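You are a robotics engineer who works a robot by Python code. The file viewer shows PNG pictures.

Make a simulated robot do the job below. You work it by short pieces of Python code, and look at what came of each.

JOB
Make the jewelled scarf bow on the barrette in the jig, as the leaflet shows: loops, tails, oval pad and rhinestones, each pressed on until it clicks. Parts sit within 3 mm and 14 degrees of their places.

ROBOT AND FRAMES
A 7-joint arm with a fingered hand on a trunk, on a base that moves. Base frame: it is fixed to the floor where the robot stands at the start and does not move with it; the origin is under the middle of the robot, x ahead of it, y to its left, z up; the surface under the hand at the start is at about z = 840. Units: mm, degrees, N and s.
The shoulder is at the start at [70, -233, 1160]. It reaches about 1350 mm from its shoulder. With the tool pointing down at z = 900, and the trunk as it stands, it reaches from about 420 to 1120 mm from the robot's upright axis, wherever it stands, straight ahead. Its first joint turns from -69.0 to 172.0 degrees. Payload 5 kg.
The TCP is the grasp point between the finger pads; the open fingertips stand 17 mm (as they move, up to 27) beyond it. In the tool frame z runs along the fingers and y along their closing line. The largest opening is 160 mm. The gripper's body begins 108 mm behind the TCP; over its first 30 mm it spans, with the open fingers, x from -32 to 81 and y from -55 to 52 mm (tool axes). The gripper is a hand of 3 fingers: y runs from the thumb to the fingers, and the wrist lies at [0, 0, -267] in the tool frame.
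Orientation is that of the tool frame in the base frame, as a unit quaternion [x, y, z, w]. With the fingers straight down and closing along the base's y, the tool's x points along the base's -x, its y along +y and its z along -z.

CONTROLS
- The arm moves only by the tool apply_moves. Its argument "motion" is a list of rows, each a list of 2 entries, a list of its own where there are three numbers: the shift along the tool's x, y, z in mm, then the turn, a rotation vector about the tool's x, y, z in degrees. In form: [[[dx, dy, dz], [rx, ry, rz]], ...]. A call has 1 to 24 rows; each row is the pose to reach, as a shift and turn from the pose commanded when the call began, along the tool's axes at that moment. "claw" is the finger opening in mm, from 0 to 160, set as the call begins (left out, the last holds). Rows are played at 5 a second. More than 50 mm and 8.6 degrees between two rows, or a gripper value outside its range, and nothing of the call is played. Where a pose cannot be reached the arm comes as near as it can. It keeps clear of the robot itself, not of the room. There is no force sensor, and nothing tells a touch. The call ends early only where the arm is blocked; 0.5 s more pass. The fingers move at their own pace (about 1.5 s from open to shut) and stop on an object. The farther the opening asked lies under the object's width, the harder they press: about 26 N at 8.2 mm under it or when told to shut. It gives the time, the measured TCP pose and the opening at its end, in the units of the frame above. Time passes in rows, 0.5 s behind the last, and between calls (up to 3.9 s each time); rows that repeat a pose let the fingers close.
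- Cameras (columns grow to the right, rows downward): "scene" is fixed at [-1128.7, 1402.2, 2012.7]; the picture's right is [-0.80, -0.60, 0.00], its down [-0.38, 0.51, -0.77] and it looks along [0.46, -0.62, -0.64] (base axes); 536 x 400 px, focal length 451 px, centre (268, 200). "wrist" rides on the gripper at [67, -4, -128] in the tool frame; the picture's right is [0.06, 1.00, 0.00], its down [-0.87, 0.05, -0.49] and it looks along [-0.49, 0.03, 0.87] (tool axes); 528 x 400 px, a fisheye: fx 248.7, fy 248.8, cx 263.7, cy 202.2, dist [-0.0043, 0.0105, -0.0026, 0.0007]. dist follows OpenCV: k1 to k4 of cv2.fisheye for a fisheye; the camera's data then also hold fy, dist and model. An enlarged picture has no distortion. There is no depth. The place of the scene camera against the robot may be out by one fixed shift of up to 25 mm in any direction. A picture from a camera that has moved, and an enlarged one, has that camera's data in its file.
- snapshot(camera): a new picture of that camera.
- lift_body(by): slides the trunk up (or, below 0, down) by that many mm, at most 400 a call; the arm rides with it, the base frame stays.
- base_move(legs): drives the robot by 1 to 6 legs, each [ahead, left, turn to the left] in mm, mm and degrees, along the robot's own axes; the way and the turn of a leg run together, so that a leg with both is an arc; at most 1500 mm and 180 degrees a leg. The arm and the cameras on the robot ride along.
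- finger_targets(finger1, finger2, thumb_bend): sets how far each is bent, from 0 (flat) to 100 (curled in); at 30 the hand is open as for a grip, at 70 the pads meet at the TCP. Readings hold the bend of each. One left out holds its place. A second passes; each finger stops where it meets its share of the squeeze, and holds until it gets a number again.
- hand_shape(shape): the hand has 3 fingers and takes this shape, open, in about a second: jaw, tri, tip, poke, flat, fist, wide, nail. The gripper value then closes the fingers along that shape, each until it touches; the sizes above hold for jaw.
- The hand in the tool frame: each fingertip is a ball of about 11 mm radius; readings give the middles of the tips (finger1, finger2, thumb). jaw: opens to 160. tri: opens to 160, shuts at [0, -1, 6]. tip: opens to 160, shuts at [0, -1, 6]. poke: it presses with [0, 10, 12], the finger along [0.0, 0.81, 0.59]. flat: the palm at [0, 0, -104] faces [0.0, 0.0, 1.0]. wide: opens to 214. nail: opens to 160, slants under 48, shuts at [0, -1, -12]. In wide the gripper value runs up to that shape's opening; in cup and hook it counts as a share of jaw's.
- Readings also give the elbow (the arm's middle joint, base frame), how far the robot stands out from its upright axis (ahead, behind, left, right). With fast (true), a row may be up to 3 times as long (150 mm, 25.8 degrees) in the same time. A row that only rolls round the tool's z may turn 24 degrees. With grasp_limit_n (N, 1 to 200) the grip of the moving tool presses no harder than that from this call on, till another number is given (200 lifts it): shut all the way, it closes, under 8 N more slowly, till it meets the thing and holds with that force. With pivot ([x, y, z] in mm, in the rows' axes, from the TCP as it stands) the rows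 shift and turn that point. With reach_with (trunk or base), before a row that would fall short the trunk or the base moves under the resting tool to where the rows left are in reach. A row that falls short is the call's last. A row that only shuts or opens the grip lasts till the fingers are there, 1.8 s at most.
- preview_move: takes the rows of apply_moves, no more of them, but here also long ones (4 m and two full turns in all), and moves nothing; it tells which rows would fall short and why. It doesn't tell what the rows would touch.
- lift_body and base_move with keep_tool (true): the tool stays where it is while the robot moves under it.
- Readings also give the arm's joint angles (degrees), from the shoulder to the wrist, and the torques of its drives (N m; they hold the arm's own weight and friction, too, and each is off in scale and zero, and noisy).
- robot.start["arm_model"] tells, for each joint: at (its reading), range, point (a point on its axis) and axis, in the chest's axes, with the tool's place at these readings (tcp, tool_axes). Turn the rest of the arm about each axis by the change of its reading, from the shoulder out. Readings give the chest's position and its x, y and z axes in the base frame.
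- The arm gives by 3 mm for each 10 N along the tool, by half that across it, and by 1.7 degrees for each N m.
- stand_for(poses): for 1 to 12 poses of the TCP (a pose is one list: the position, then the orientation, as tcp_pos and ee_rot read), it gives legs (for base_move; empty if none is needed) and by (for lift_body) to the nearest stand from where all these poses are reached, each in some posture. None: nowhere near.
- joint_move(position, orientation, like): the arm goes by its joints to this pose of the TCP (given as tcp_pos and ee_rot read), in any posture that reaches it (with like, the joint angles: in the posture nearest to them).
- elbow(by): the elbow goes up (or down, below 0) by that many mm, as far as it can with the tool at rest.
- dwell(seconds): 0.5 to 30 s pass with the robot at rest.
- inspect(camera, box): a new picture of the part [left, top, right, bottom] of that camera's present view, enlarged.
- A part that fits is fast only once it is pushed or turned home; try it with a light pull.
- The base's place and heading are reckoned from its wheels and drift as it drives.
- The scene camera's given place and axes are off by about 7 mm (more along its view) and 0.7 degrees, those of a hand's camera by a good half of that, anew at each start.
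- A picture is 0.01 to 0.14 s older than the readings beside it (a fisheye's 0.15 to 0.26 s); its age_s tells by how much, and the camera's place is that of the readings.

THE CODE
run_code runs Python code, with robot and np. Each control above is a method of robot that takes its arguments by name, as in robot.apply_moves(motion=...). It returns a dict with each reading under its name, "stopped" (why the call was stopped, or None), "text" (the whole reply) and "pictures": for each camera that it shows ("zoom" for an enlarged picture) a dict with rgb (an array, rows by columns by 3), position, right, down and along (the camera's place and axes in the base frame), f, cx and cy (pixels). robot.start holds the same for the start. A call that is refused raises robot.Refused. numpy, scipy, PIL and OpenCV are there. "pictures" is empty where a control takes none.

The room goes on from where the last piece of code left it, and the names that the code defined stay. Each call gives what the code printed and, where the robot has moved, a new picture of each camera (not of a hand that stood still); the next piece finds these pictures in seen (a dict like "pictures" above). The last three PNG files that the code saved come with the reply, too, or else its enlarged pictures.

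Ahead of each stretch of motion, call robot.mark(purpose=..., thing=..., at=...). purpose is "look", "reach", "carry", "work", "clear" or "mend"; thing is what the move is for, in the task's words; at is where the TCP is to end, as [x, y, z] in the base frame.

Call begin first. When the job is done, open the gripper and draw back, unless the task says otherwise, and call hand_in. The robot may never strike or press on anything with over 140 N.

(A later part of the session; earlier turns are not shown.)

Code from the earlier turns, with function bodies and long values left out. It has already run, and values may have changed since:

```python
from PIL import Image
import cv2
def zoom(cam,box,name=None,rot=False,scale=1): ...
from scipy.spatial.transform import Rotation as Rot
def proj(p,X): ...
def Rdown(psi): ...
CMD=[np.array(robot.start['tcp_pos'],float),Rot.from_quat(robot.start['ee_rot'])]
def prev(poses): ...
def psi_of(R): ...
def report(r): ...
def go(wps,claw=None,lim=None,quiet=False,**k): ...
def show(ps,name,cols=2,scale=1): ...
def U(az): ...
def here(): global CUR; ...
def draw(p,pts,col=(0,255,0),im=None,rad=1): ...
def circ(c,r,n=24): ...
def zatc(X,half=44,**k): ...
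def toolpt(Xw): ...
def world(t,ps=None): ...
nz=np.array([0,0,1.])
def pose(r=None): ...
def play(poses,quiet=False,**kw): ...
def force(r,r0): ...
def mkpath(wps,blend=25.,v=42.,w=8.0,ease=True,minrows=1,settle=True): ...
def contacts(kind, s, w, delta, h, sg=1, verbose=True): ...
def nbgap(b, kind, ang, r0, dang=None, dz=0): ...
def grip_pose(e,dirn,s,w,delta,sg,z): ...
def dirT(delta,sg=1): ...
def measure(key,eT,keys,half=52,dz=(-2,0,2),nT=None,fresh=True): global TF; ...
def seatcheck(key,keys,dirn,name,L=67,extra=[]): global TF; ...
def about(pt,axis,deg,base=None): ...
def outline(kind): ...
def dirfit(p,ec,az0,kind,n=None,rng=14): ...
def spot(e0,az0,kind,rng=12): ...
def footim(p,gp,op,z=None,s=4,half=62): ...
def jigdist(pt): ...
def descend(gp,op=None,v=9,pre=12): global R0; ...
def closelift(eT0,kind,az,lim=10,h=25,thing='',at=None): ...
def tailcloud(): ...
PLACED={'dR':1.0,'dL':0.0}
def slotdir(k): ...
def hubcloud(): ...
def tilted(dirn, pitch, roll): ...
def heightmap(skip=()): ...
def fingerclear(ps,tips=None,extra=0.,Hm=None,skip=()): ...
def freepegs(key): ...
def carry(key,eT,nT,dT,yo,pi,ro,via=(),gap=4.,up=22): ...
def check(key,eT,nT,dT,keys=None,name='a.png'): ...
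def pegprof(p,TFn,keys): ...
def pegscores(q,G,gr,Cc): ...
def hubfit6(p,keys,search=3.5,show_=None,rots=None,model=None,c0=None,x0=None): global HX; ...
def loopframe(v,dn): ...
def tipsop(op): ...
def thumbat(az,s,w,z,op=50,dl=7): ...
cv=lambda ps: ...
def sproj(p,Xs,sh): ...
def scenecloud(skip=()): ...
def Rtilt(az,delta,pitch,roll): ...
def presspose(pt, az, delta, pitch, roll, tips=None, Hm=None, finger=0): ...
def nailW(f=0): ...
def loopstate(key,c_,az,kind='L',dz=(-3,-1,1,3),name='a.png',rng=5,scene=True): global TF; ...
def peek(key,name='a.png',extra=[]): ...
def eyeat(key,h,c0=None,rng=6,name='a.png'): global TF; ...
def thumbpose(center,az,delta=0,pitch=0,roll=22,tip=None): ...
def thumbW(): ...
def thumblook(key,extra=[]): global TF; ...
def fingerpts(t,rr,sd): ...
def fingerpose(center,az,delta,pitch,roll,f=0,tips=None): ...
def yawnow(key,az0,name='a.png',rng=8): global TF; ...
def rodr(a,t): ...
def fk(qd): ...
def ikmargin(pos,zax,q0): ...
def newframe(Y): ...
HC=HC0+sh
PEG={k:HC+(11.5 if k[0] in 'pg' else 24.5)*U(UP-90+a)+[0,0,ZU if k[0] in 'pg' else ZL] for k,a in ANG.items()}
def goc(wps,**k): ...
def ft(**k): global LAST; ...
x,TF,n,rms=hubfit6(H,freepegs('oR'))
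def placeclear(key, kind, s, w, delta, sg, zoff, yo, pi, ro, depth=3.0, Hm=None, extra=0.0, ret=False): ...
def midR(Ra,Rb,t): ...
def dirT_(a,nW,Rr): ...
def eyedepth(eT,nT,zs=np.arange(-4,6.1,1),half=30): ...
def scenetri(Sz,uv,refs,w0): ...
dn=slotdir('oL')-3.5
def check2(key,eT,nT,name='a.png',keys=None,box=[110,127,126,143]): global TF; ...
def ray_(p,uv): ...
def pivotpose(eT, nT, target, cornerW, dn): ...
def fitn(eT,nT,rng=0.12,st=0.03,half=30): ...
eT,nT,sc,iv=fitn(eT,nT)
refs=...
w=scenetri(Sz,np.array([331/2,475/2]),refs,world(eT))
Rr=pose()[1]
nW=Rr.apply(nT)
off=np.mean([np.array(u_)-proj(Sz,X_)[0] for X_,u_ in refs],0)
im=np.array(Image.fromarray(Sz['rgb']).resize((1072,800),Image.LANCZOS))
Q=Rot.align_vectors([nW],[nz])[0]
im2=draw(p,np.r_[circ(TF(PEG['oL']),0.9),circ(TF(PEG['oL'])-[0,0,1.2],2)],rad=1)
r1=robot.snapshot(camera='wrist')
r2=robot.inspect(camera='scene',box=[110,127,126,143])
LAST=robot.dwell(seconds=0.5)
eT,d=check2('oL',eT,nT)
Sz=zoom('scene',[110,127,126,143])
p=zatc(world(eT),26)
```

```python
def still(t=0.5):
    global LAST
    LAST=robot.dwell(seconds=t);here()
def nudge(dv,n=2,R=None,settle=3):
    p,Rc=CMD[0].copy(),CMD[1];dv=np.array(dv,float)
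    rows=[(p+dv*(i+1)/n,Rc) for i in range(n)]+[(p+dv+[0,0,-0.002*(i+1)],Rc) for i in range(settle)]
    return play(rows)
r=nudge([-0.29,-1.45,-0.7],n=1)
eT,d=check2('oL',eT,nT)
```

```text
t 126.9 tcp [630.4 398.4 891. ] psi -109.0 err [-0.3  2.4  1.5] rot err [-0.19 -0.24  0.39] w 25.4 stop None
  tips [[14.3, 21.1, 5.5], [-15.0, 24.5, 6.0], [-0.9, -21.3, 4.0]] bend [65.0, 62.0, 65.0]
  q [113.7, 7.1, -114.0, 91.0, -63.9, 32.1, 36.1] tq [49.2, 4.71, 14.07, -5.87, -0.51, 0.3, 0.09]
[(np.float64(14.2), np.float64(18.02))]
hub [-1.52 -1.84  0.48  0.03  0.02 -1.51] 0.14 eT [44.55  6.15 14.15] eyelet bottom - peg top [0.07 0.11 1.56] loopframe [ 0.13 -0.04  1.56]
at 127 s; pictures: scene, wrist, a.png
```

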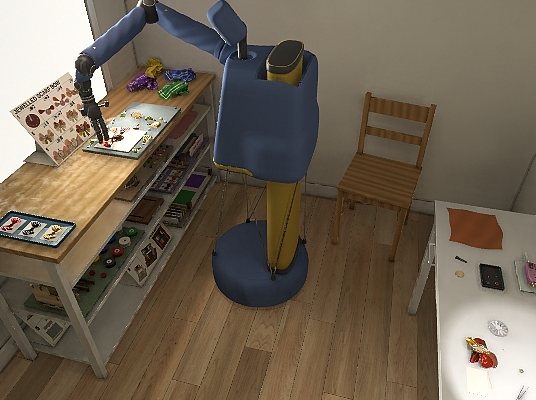

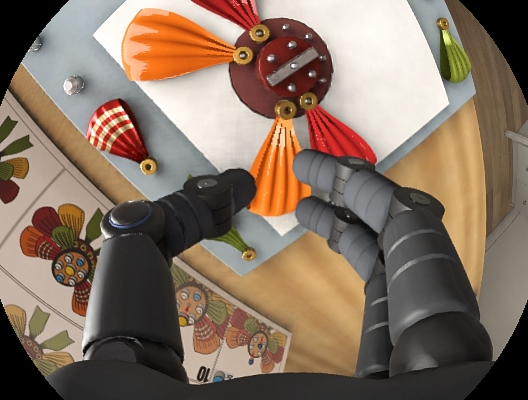

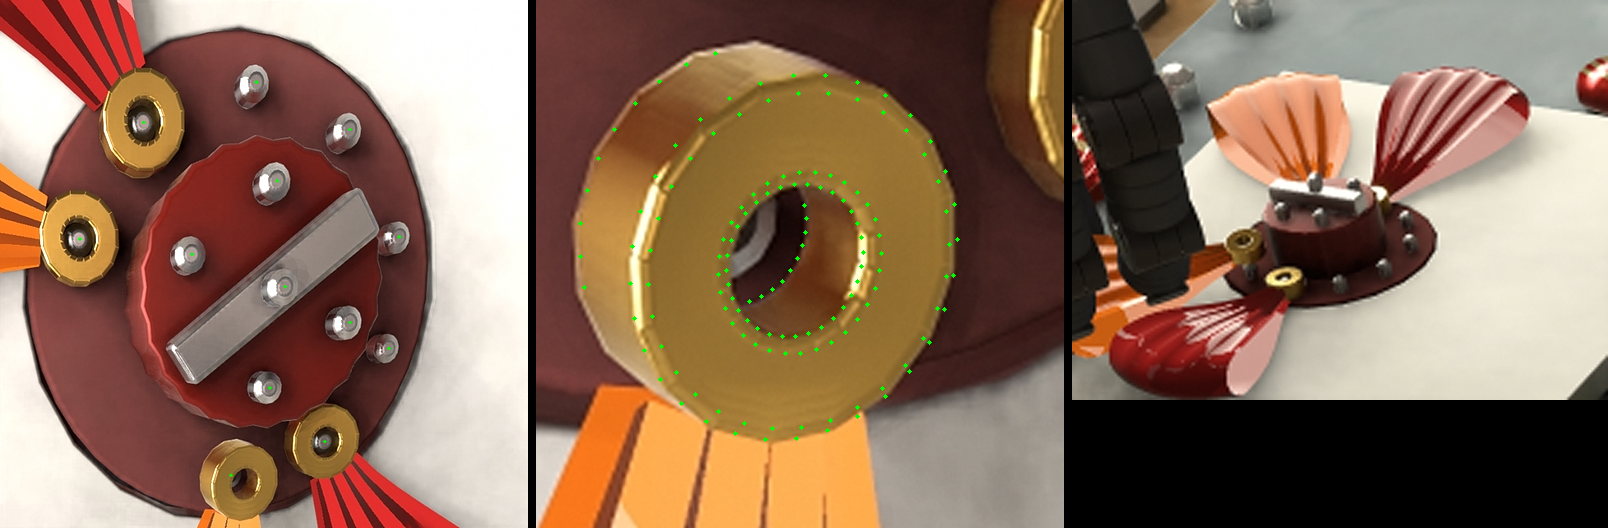

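```python
def pivotdown(eT,nT,dz,arm,dn,dxy=(0,0),n=4,settle=3):
    # lower the eyelet by dz while the point 'arm' mm further out keeps its height (in commanded space)
    bT=eT-6*nT;b=world(bT,CMD);rows=[]
    for i in range(1,n+1):
        t=i/n;R2=Rot.from_rotvec(-U(dn+90)*dz*t/arm)*CMD[1];rows.append((b+np.r_[np.array(dxy)*min(1,2*t),-dz*t]-R2.apply(bT),R2))
    rows+=[(rows[-1][0]+[0,0,-0.002*(i+1)],rows[-1][1]) for i in range(settle)]
    return play(rows)
R0=dict(LAST)
r=pivotdown(eT,nT,3.8,58,dn,dxy=-d[:2],n=4)
print(force(LAST,R0))
eT,d=check2('oL',eT,nT)
```

```text
t 128.4 tcp [630.3 397.  891.1] psi -108.6 err [0.1 2.2 2.4] rot err [-0.38 -0.    0.01] w 25.4 stop None
  tips [[14.8, 21.4, 4.7], [-15.0, 24.5, 6.0], [-0.9, -21.3, 4.0]] bend [65.0, 62.0, 65.0]
  q [113.3, 9.4, -112.8, 94.1, -61.7, 28.4, 37.2] tq [48.33, 4.59, 15.9, -6.48, -0.16, 0.15, 0.1]
[-0.5 -1.3  0.4]
[(np.float64(14.2), np.float64(18.14))]
hub [-0.08 -1.21 -0.76 -0.42 -0.58 -1.45] 0.17 eT [44.54  6.11 14.15] eyelet bottom - peg top [ 0.28 -0.82 -1.62] loopframe [-0.7  -0.51 -1.62]
at 128 s; pictures: scene, wrist, a.png
```

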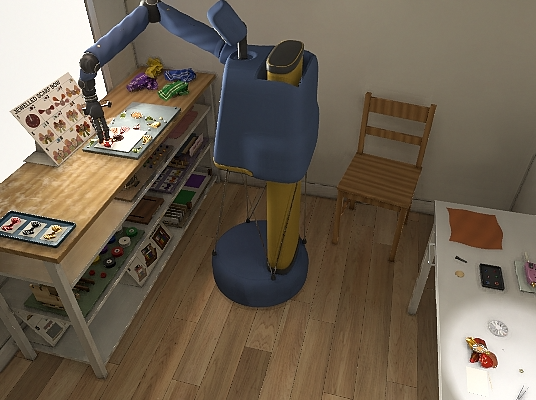

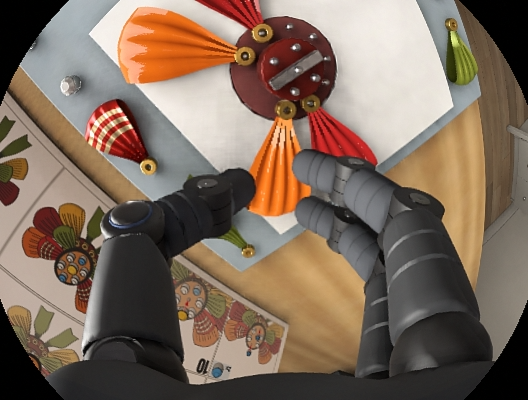

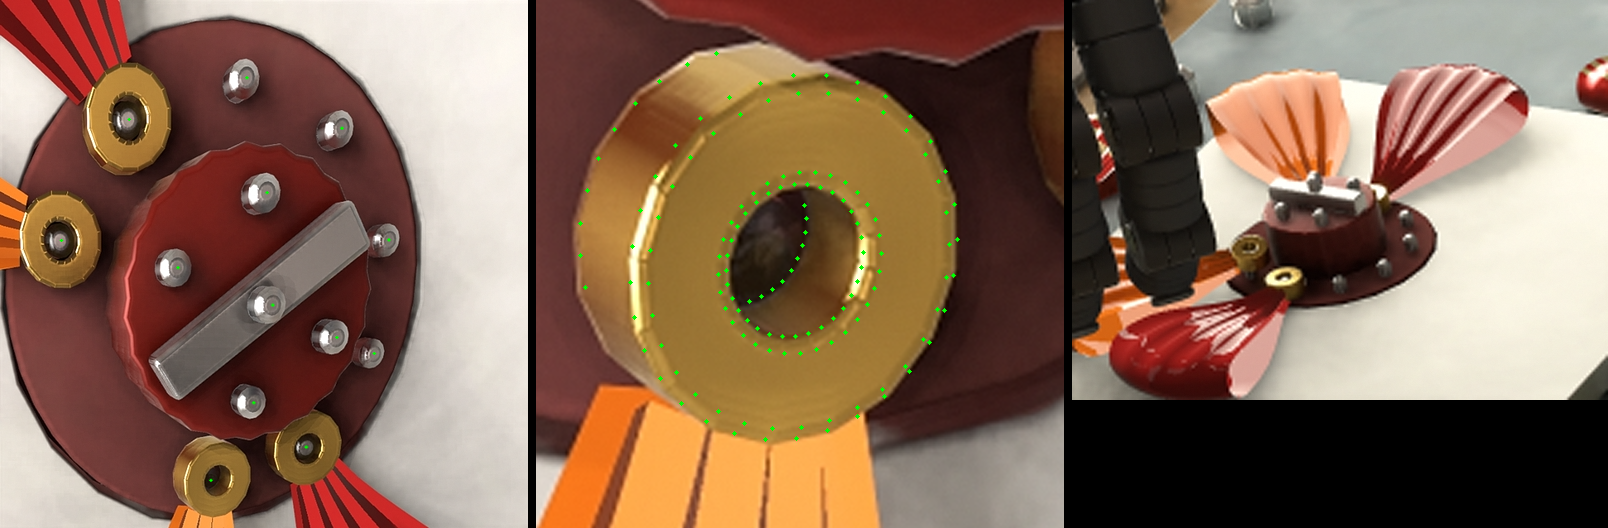

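```python
r=nudge([-0.3,0.85,0],n=1)
print(force(LAST,R0))
eT,d=check2('oL',eT,nT)
```

```text
t 129.3 tcp [630.1 397.1 891.1] psi -108.6 err [0.2 1.5 2.4] rot err [-0.38 -0.    0.01] w 25.4 stop None
  tips [[14.8, 21.4, 4.7], [-15.0, 24.5, 6.0], [-0.9, -21.3, 4.0]] bend [65.0, 63.0, 65.0]
  q [113.3, 9.4, -112.8, 94.1, -61.7, 28.4, 37.3] tq [48.43, 3.82, 14.26, -5.02, 0.03, 0.07, 0.09]
[-0.4 -1.8  1.7]
[(np.float64(14.2), np.float64(18.07))]
hub [-0.01 -1.13 -0.34 -0.39 -0.67 -1.45] 0.37 eT [44.48  6.05 14.15] eyelet bottom - peg top [-0.03 -0.74 -2.07] loopframe [-0.72 -0.19 -2.07]
at 129 s; pictures: scene, wrist, a.png
```

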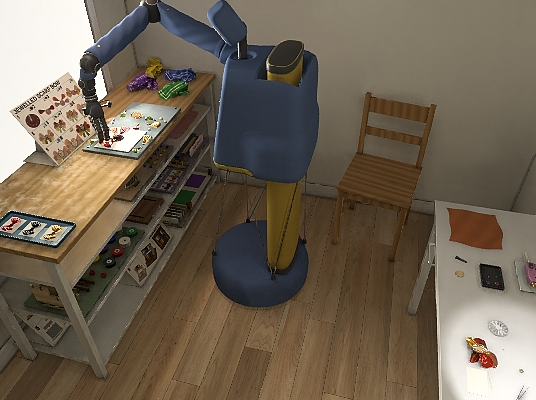

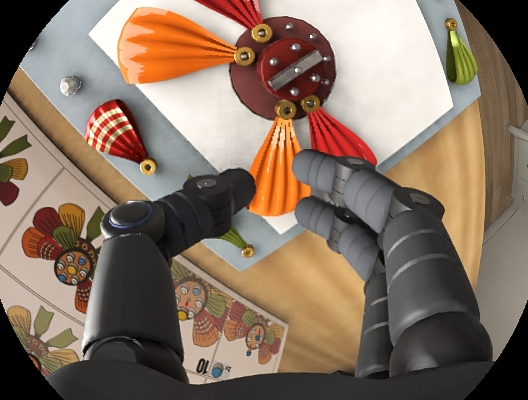

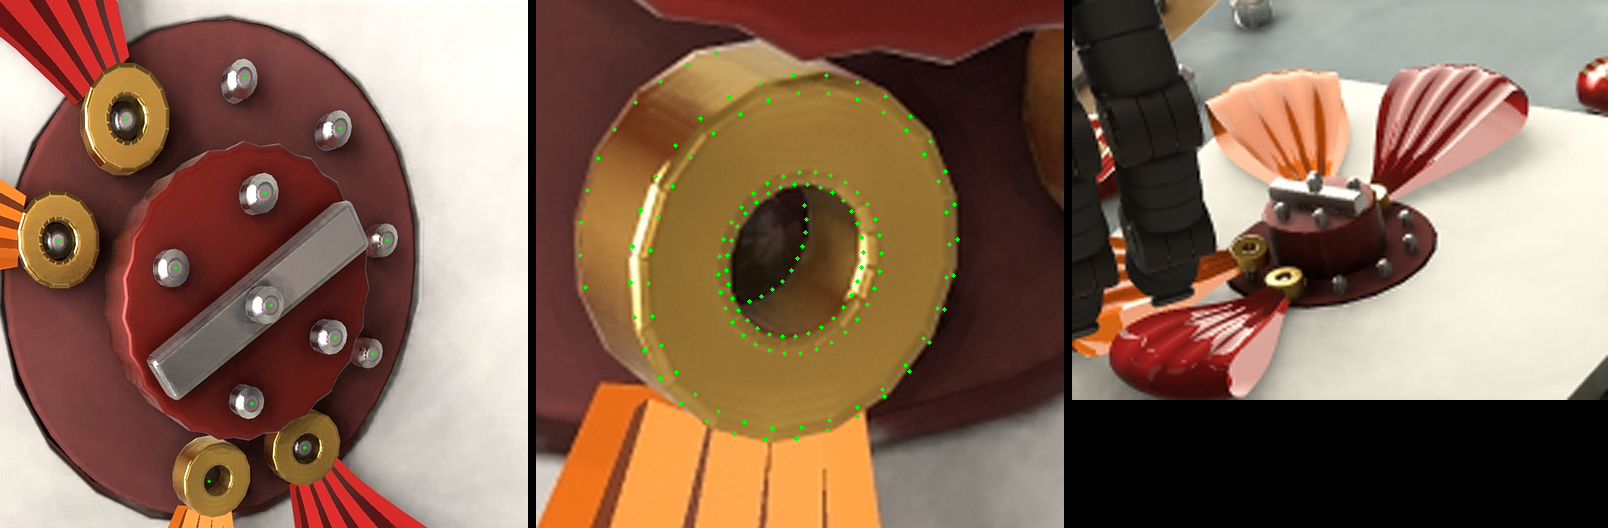

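```python
r=pivotdown(eT,nT,2.8,62,dn,dxy=(0.15,0.5),n=3)
print(force(LAST,R0))
eT,d=check2('oL',eT,nT)
```

```text
t 130.6 tcp [630.2 396.6 889.8] psi -108.6 err [0.5 1.3 1.9] rot err [-0.27  0.07 -0.02] w 25.3 stop None
  tips [[15.2, 20.2, 5.3], [-15.0, 24.5, 6.0], [-0.9, -21.3, 4.0]] bend [65.0, 63.0, 65.0]
  q [113.0, 10.9, -112.1, 96.0, -60.2, 25.9, 38.0] tq [48.25, 3.17, 15.63, -4.75, 0.36, 0.13, 0.2]
[-0.1 -3.   1.4]
[(np.float64(14.2), np.float64(16.89))]
hub [-1.2  -2.95  0.18 -0.13 -0.36 -1.4 ] 0.53 eT [44.45  5.8  14.17] eyelet bottom - peg top [-0.21  0.36 -4.22] loopframe [ 0.28  0.31 -4.22]
at 131 s; pictures: scene, wrist, a.png
```

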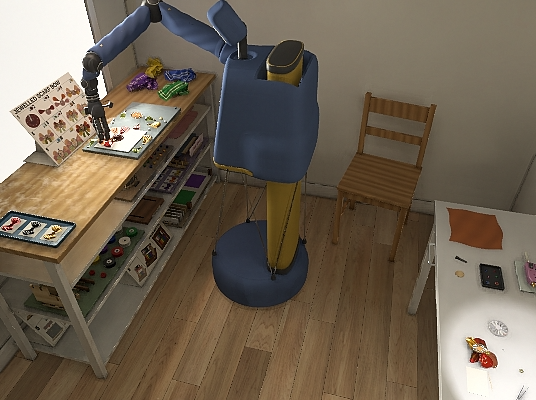

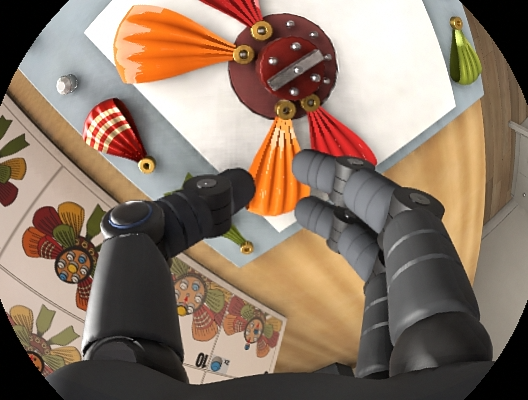

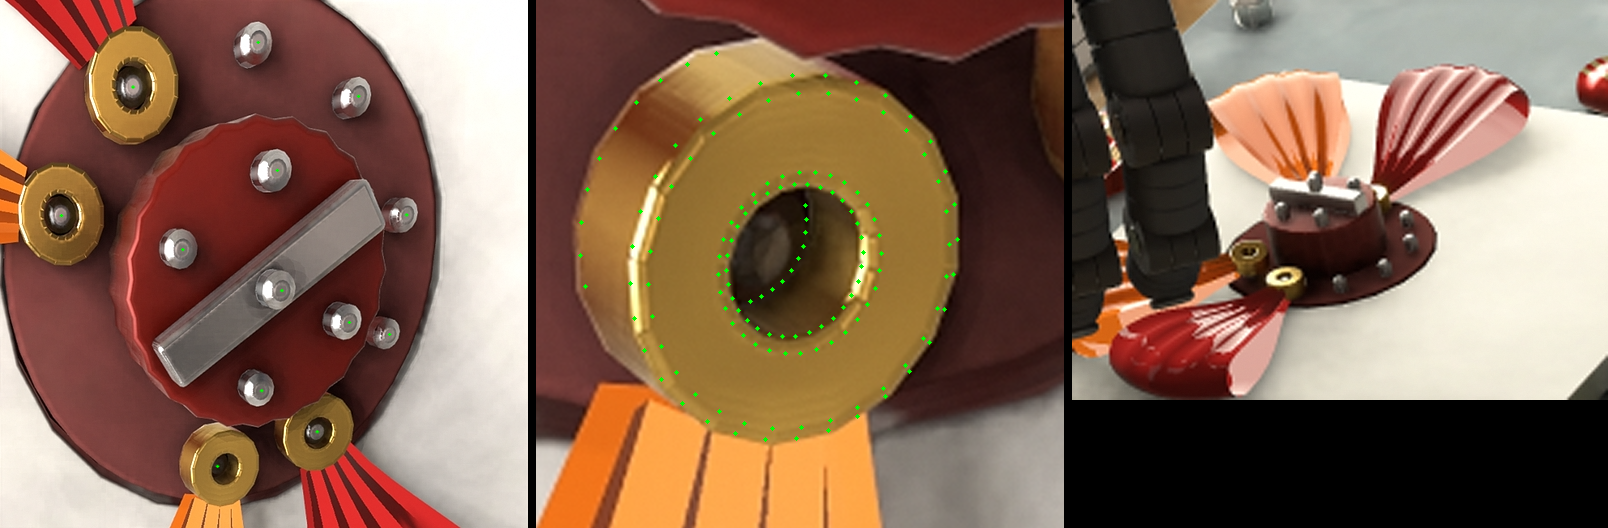

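```python
Rr=pose()[1];Fz=zoom('wrist',[205,85,345,240]);a,im=dirfit(Fz,world(eT),dn,'L',n=Rr.apply(nT),rng=8);print('yaw',a-slotdir('oL'),loopframe(Rr.apply(nT),dn))
Hm=heightmap()
print(fingerclear(pose(),Hm=Hm))
for op in(30,33,36,40):print(op,fingerclear(pose(),tips=tipsop(op),Hm=Hm))
robot.mark(purpose='work',thing='orange loop',at=[float(v) for v in pose()[0]])
r=play([(CMD[0]+[0,0,z],CMD[1]) for z in(0.01,0.3,0.6,0.61)],claw=32)
c_,n_,a=loopstate('oL',TF(PEG['oL'])+[0,0,1.5],dn,dz=(-2,0,2))
```

```text
yaw -0.8232397018243773 [-0.05  0.1   0.99]
[1.5 9.6 0.5]
30 [-3.3  9.6 -1.6]
33 [-4.   4.8 -1.8]
36 [-3.9  2.9 -2.1]
40 [-3.9  1.  -2.4]
t 132.0 tcp [629.9 396.5 889.3] psi -108.6 err [0.2 1.2 0.8] rot err [-0.2  -0.02 -0.03] w 32.4 stop None
  tips [[15.0, 24.2, 5.2], [-14.4, 28.9, 5.8], [-0.8, -23.7, 4.0]] bend [64.0, 61.0, 63.0]
  q [113.0, 10.9, -112.1, 96.2, -60.2, 25.7, 38.1] tq [48.02, 3.97, 14.68, -4.97, -0.04, 0.2, 0.13]
hub [-0.65 -0.28  0.36 -0.43 -0.71 -1.26] 0.37 | eyelet top [-0.19  0.92  4.75] n [0.01 0.07 1.  ] yaw -1.8 | nail [23.86 20.75 -1.95]
at 132 s; pictures: scene, wrist, a.png
```

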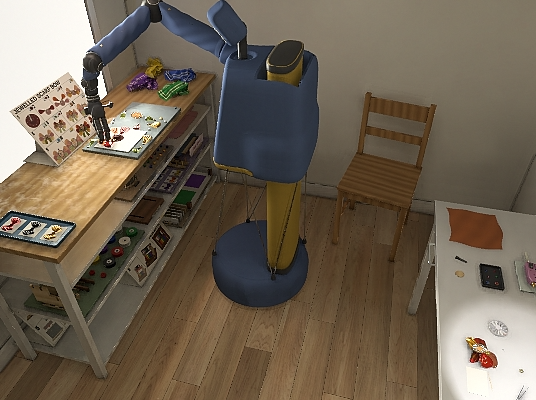

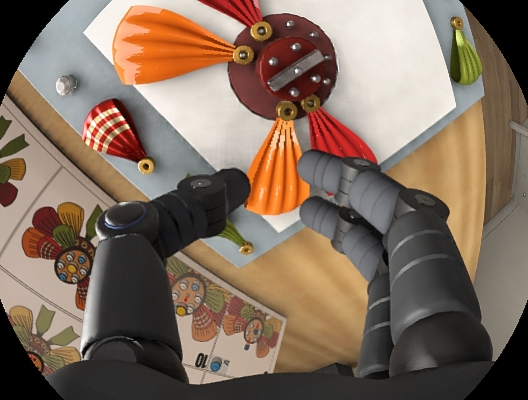

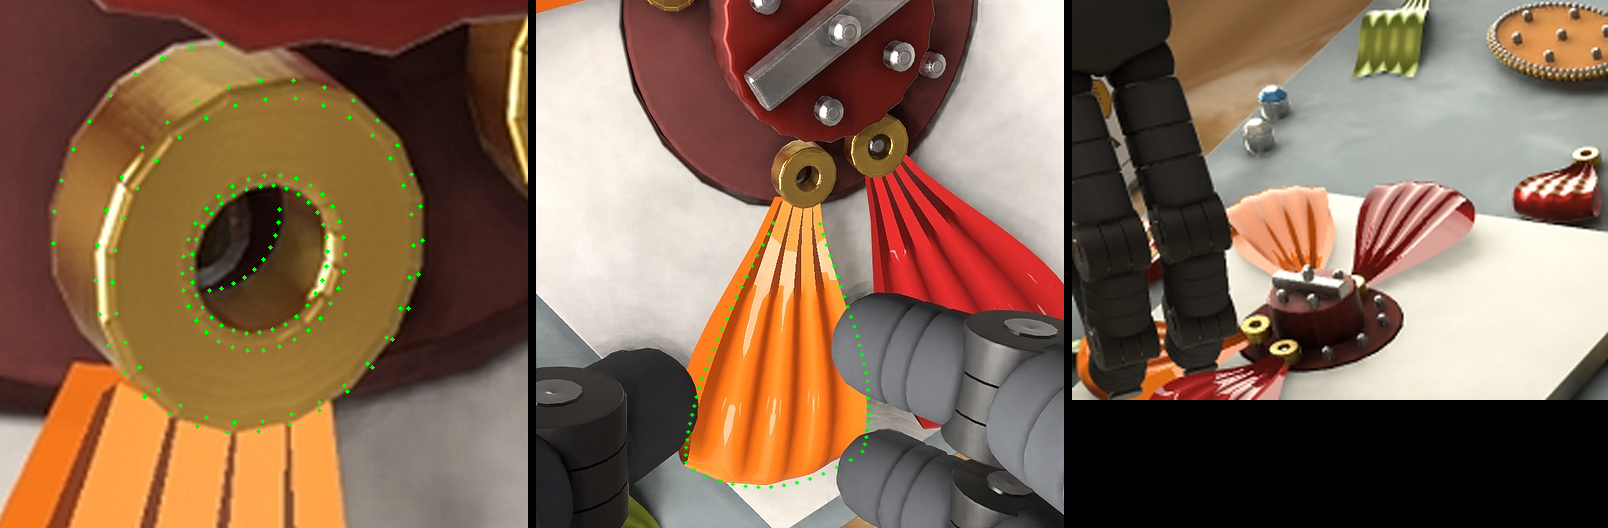

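```python
Sz=zoom('scene',[106,127,124,145]);Image.fromarray(Sz['rgb']).resize((1072,800),Image.LANCZOS).save('b.png')
Fz=zoom('wrist',[215,130,335,240]);Image.fromarray(Fz['rgb']).resize((1056,1056),Image.LANCZOS).save('a.png')
print(force(LAST,R0))
```

```text
[ 0.  -1.7  1.6]
at 132 s; pictures: b.png, a.png
```

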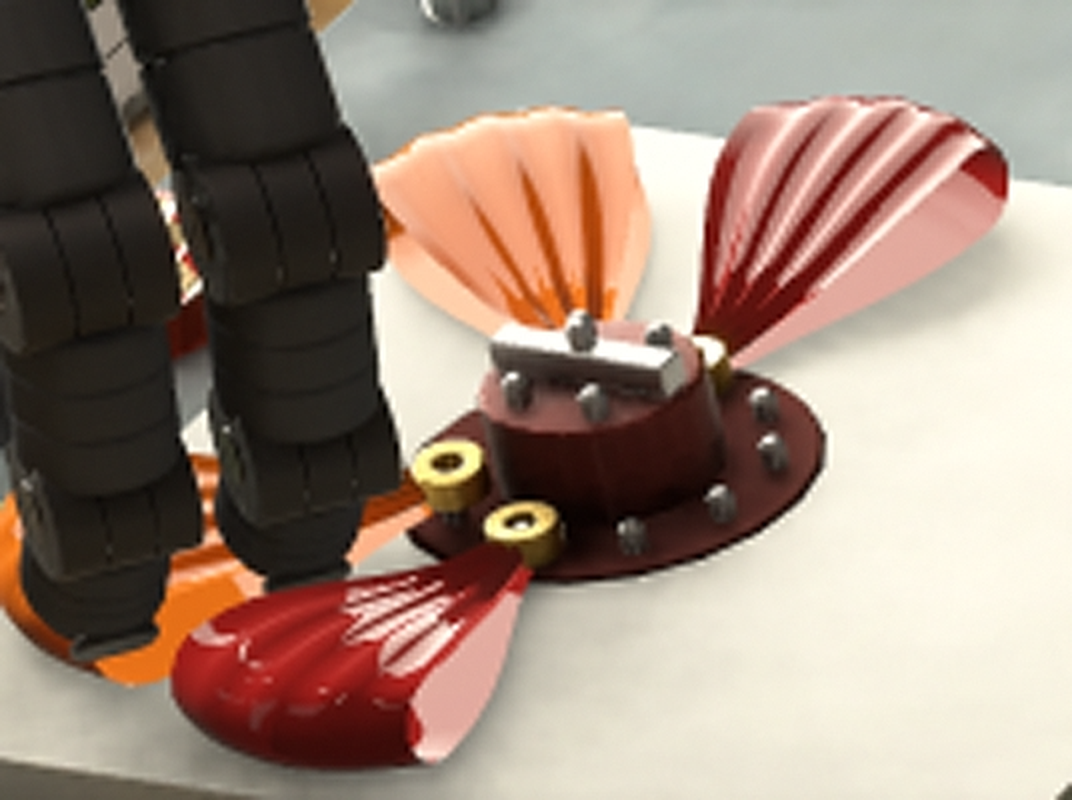

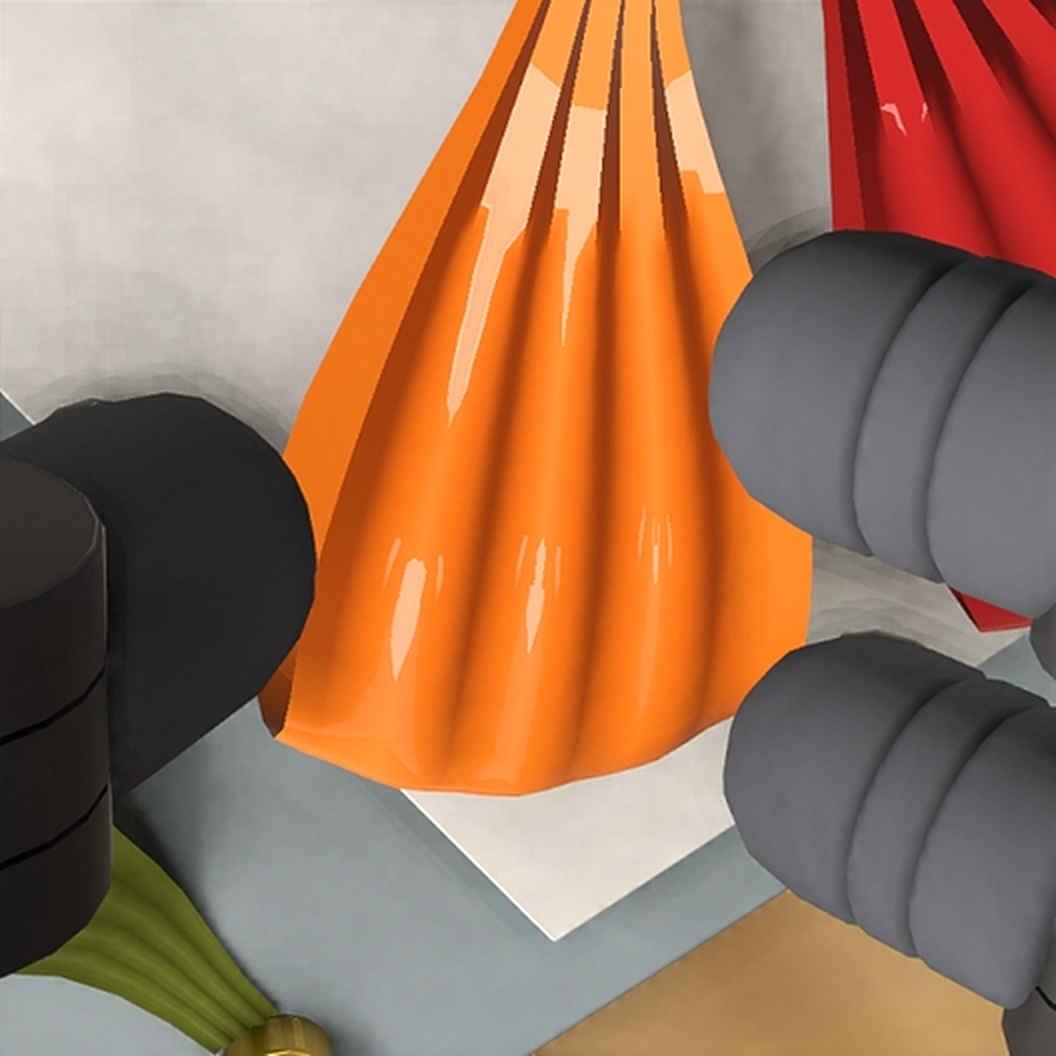

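```python
r=ft(thumb_bend=57)
c_,n_,a=loopstate('oL',TF(PEG['oL'])+[0,0,2.5],dn,dz=(-2,0,2),scene=False)
Sz=zoom('scene',[106,127,124,145]);Image.fromarray(Sz['rgb']).resize((1072,800),Image.LANCZOS).save('b.png')
```

```text
t 133.4 tcp [628.7 397.3 889.3] psi -108.6 err [-1.   2.   0.8] rot err [-0.2  -0.02 -0.03] w 52.7 stop None
  tips [[15.0, 24.2, 5.2], [-14.4, 28.9, 5.8], [-0.2, -42.0, 5.2]] bend [64.0, 61.0, 55.0]
  q [113.0, 10.9, -112.1, 96.2, -60.2, 25.6, 38.1] tq [50.74, 3.48, 15.67, -5.47, 0.01, 0.22, -0.04]
hub [-0.48 -0.2   0.67 -0.67  0.34 -1.2 ] 0.26 | eyelet top [ 0.1  -1.12  4.09] n [ 0.01 -0.01  1.  ] yaw -5.4 | nail [22.03 23.75 -1.88]
at 133 s; pictures: scene, wrist, a.png, b.png
```

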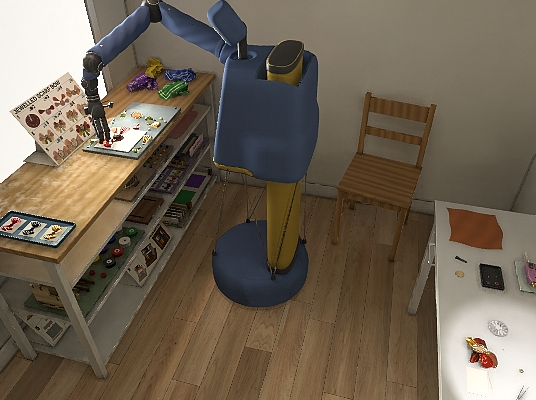

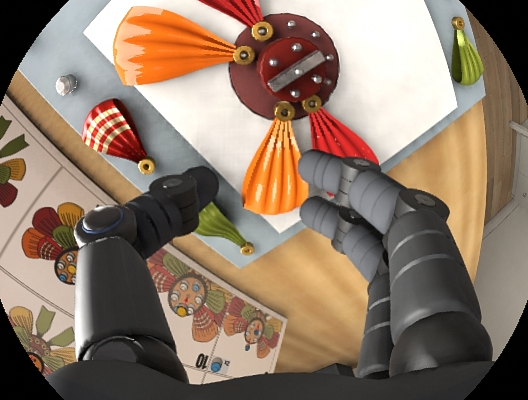

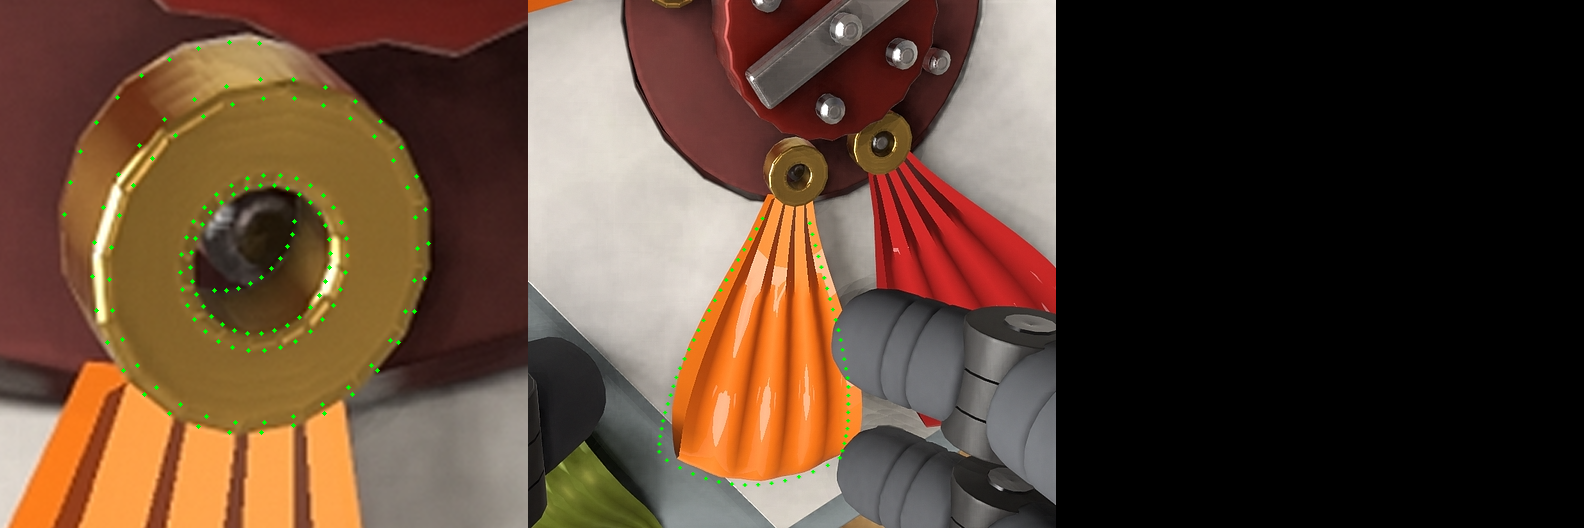

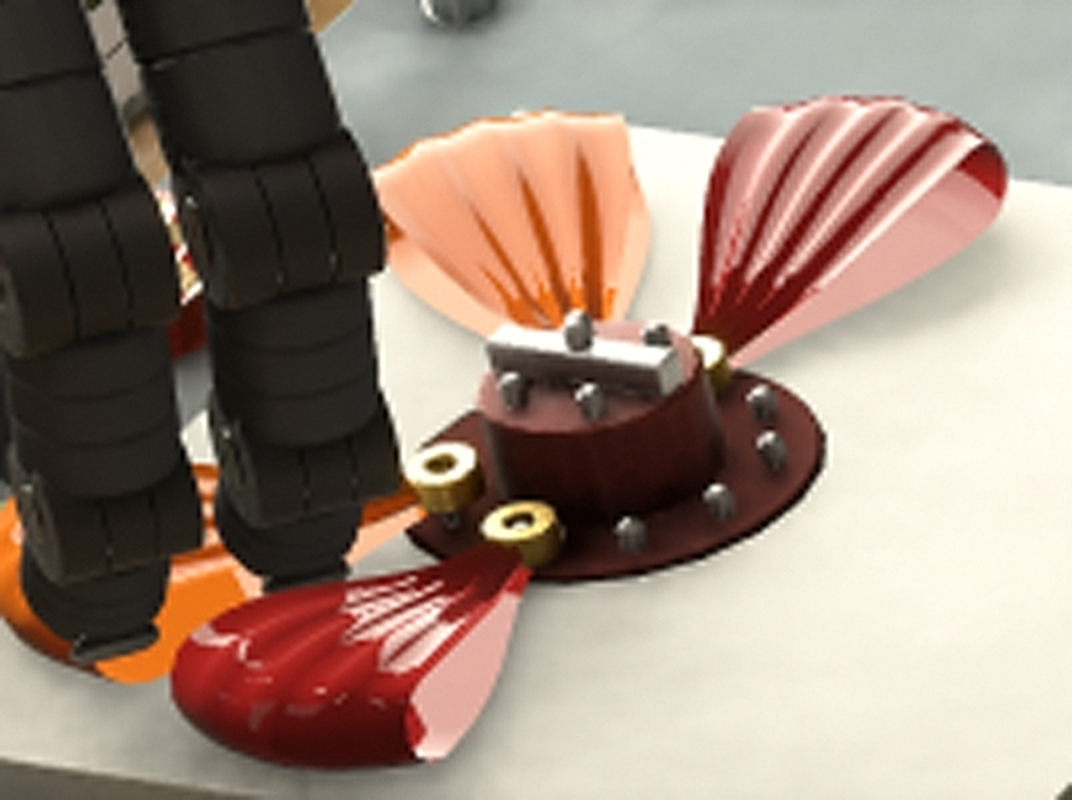

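```python
Fz=zatc(TF(PEG['oL'])+25*U(dn),80)
PLACED['oL']=-2.5
Hm=heightmap();pk=TF(PEG['oL']);dn=slotdir('oL')-2.5
tips=LAST['fingertips']
for dl,pi,ro in((0,22,0),(5,22,0),(10,22,0),(10,20,-4),(10,22,-4)):
    ps,cl=presspose(pk+4.5*U(dn)+1*U(dn+90),dn,dl,pi,ro,tips=tips,Hm=Hm)
    W=ps[0]+ps[1].apply(fingerpts(tips[0],11,1));ij=np.round(W[:,:2]-HC[:2]+130).astype(int);k_=np.argmin(W[:,2]-Hm[ij[:,0],ij[:,1]])
    print(dl,pi,ro,np.round(ps[0],1),round(psi_of(ps[1]),1),cl,'touch',loopframe(W[k_]-pk+[0,0,4.7],dn),prev([ps])['text'].split('\n')[0])
```

```text
0 22 0 [637.4 367.9 898.3] -109.9 [ 0.   5.3 11.9] touch [4.5 1.  6. ] every row is in reach
5 22 0 [636.2 370.5 899.1] -104.5 [ 0.   5.3 14.4] touch [4.5 1.  6. ] every row is in reach
10 22 0 [634.8 372.9 899.8] -99.1 [ 0.   5.1 16.8] touch [4.5 1.  6. ] every row is in reach
10 20 -4 [633.6 374.1 900.6] -98.6 [ 0.   3.5 20.7] touch [4.5 1.  6. ] every row is in reach
10 22 -4 [633.2 373.2 901.2] -98.4 [ 0.   4.5 21.5] touch [4.5 1.  6. ] every row is in reach
at 133 s; pictures: scene, wrist, 671_zoom.png
```

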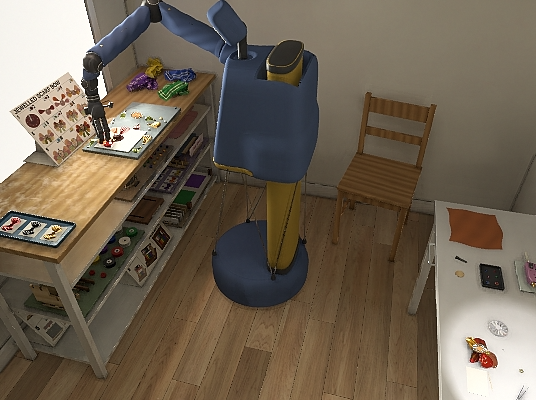

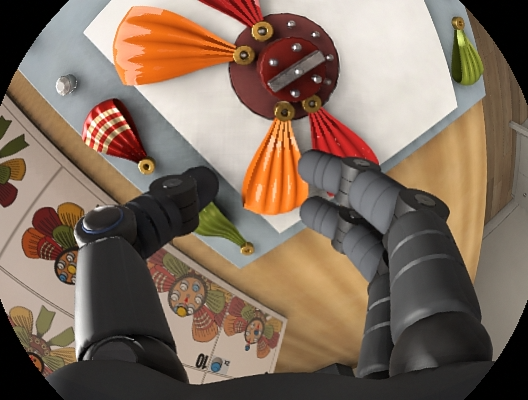

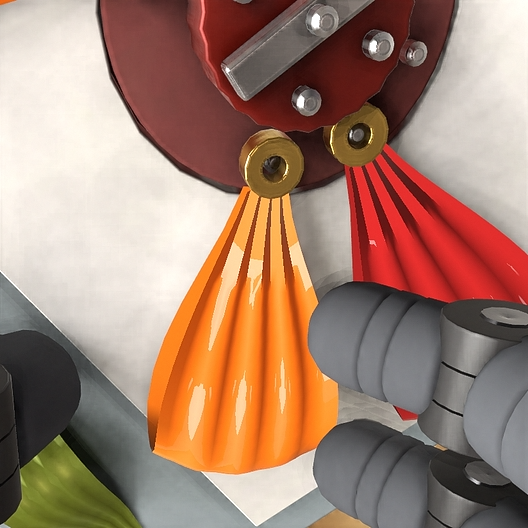

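```python
ps,cl=presspose(pk+4.5*U(dn)+1*U(dn+90),dn,2,20,5,tips=tips,Hm=Hm);print(cl)
p0,Rc=pose()
wps=[(p0+[0,0,19],Rc),(ps[0]+[0,0,19]+5*U(dn),ps[1]),(ps[0]+[0,0,8],ps[1])]
sv=list(CMD);e_=p0-CMD[0]
for q_ in mkpath([(a_-e_,b_) for a_,b_ in wps],v=14,w=6,blend=6): print(np.round(q_[0]+e_,1),fingerclear((q_[0]+e_,q_[1]),tips=tips,Hm=Hm))
robot.mark(purpose='work',thing='orange loop',at=[float(v) for v in ps[0]])
r=goc(wps,v=14,w=6,blend=6);still()
R0=dict(LAST)
H=zatc(HC+[0,0,880],52);x,TF,n,rms=hubfit6(H,freepegs('oL'));pk=TF(PEG['oL']);print(np.round(x,2),rms)
print('nail',loopframe(nailW()-pk+[0,0,4.7],dn),LAST['fingertips'])
Sz=zoom('scene',[106,127,124,145]);show([H,zatc(pk,26),Sz],'a.png',cols=3)
```

```text
[0.  4.7 6. ]
[628.7 397.7 894.5] [2.4 2.  0.6]
[629.1 396.8 906.3] [15.1 13.7 12.4]
[632.8 389.7 910.5] [17.  16.4 17.6]
[636.5 382.5 912.6] [19.1 18.6 20.9]
[639.9 374.5 913. ] [18.9 20.2 22.8]
[639.4 370.6 906.5] [10.5 14.9 16.5]
[639.  369.6 904.1] [ 8.1 12.8 14.1]
[639.  369.5 904. ] [ 8.  12.7 14. ]
t 135.2 tcp [639.2 368.4 903.5] psi -109.0 err [-0.8  1.3  0.2] rot err [-0.08 -0.23  0.11] w 51.6 stop None
  tips [[14.9, 24.4, 5.2], [-14.4, 28.9, 5.8], [0.1, -39.1, 4.9]] bend [63.0, 61.0, 56.0]
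  q [113.9, 20.8, -110.6, 110.4, -52.9, 6.6, 41.7] tq [46.78, 1.3, 17.75, -5.49, 0.55, -0.11, 0.03]
[-0.31 -1.55  0.39 -0.11 -0.18 -1.31] 0.25350578054111206
nail [ 4.89  0.33 14.73] [[14.9, 24.4, 5.2], [-14.4, 28.9, 5.8], [0.1, -39.1, 4.9]]
at 136 s; pictures: scene, wrist, a.png
```

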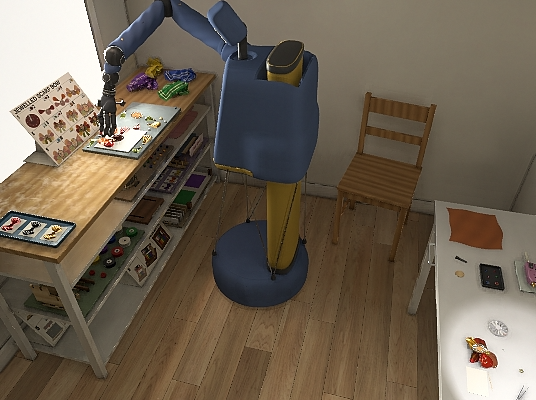

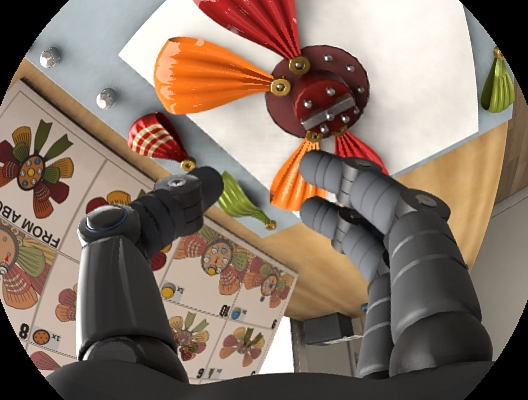

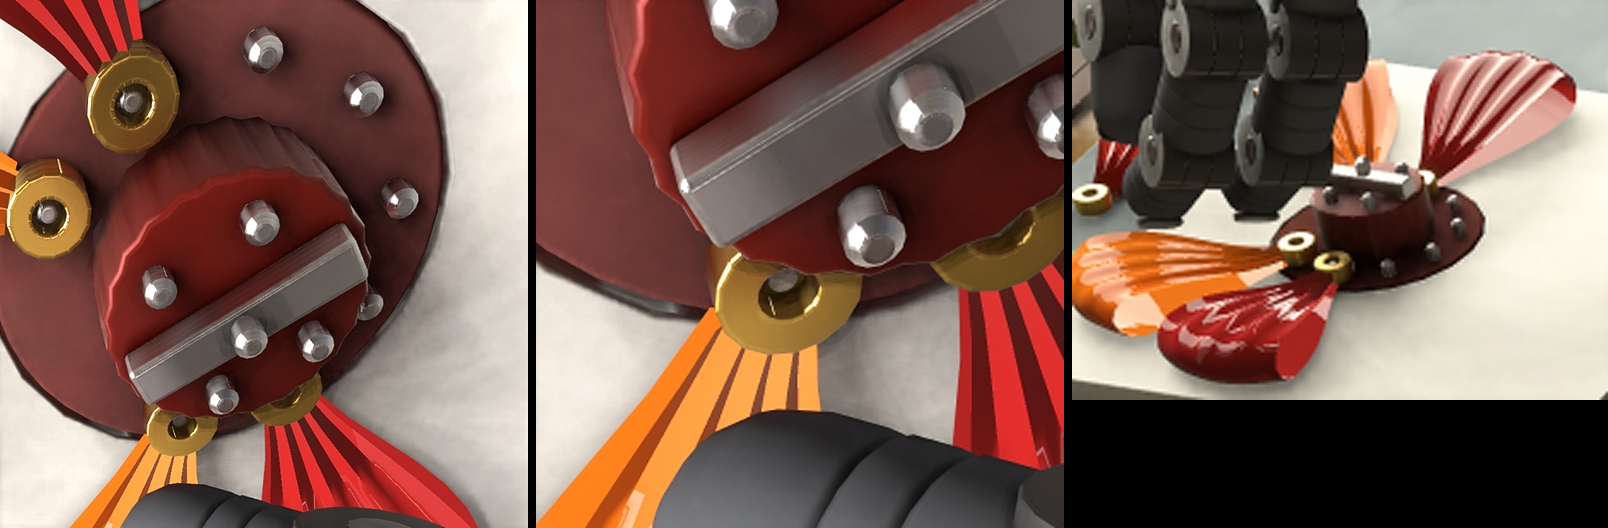

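```python
Sb=zoom('scene',[110,127,126,143]);Image.fromarray(Sb['rgb']).resize((1072,800),Image.LANCZOS).save('b.png')
```

```text
at 136 s; pictures: b.png
```

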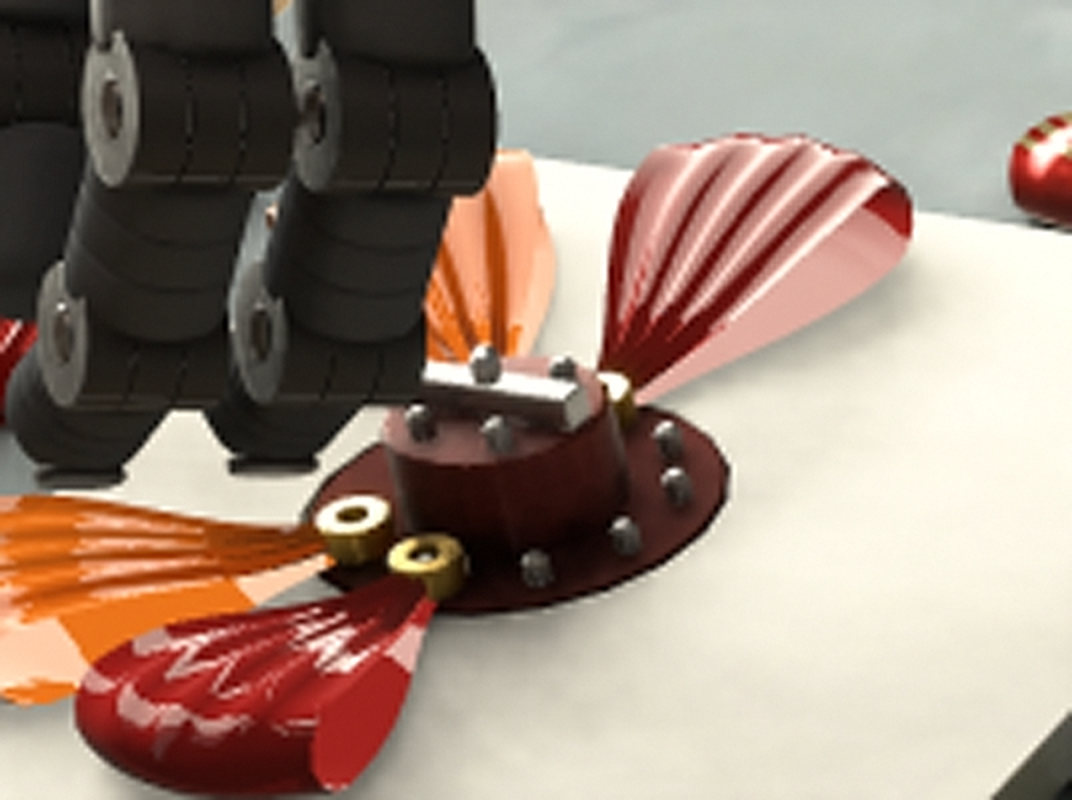

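```python
b=CMD[0].copy();lat=1.2*U(dn+90)
r=play([(b+lat*t-[0,0,z],CMD[1]) for t,z in ((.3,4),(.6,7.5),(1,10),(1,12),(1,12.3),(1,12.31))])
print(force(LAST,R0),'nail',loopframe(nailW()-pk+[0,0,4.7],dn))
Sa=zoom('scene',[110,127,126,143]);Image.fromarray(Sa['rgb']).resize((1072,800),Image.LANCZOS).save('b.png')
```

```text
t 137.0 tcp [638.5 369.9 894.1] psi -109.0 err [-0.4  2.4  3.1] rot err [-0.37 -0.02  0.17] w 50.8 stop None
  tips [[15.2, 24.4, 3.9], [-14.4, 28.9, 5.8], [0.1, -39.1, 4.9]] bend [64.0, 61.0, 56.0]
  q [113.3, 20.5, -111.4, 110.4, -52.1, 6.0, 41.8] tq [43.73, 1.91, 14.03, -3.57, -0.22, 0.11, -0.1]
[0.8 1.1 4.3] nail [4.25 1.81 5.59]
at 137 s; pictures: scene, wrist, b.png
```

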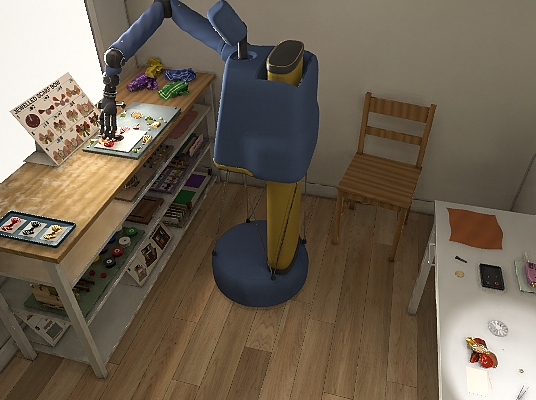

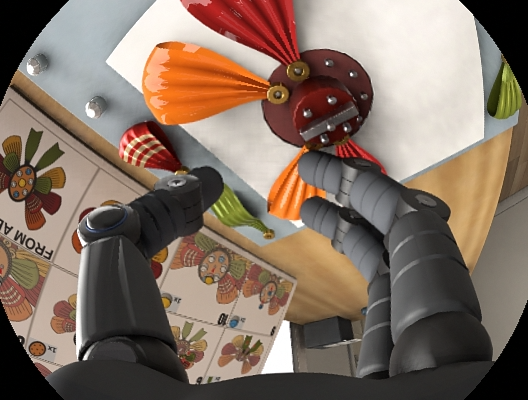

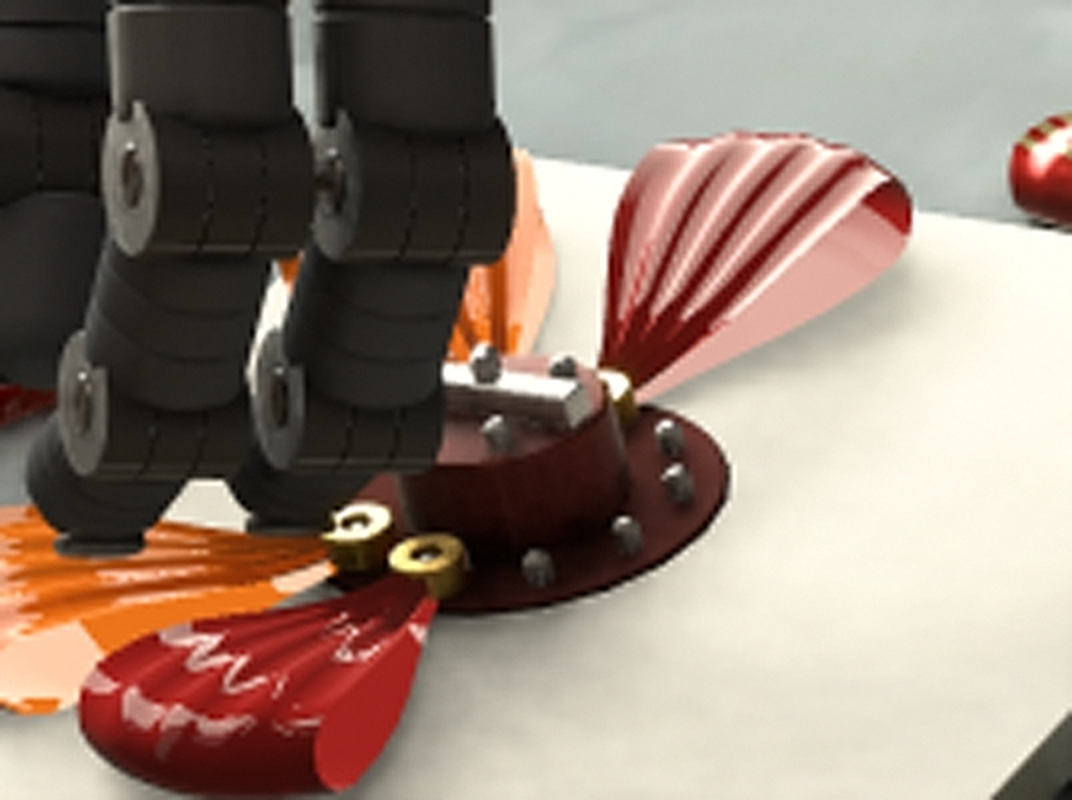

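```python
b=CMD[0].copy()
r=play([(b-[0,0,z],CMD[1]) for z in (1.5,2.2)],quiet=True);print(force(LAST,R0))
# rise on the way to the yellow loop
robot.mark(purpose='clear',thing='orange loop',at=[float(v) for v in pose()[0]+[0,0,40]])
p0,Rc=pose()
r=go([(CMD[0]+[0,0,22],Rc),(CMD[0]+[-6,-8,44],midR(Rc,Rdown(270),0.45))],v=25,blend=10,claw=50)
Sa=zoom('scene',[110,127,126,143]);Image.fromarray(Sa['rgb']).resize((1072,800),Image.LANCZOS).save('b.png')
a=yawnow('oL',dn)
```

```text
[0.2 1.  8.2]
t 138.9 tcp [633.6 361.8 933.3] psi -100.0 err [0.7 2.3 0.5] rot err [-0.32 -0.23 -0.17] w 49.4 stop None
  tips [[16.0, 36.0, 6.9], [-14.3, 35.1, 5.9], [-0.8, -37.1, 5.6]] bend [57.0, 58.0, 57.0]
  q [118.3, 16.1, -112.0, 106.1, -58.1, 17.6, 34.0] tq [47.61, 2.1, 16.32, -7.52, 0.09, -0.1, 0.03]
hub [ 0.39 -3.7   1.81 -0.37  0.12  0.52] 0.33 yaw -2.97 world 71.35 tips [[-7.52, 11.23, 56.29], [21.79, 14.79, 63.22], [20.07, -58.5, 58.56]]
at 139 s; pictures: scene, wrist, b.png, a.png
```

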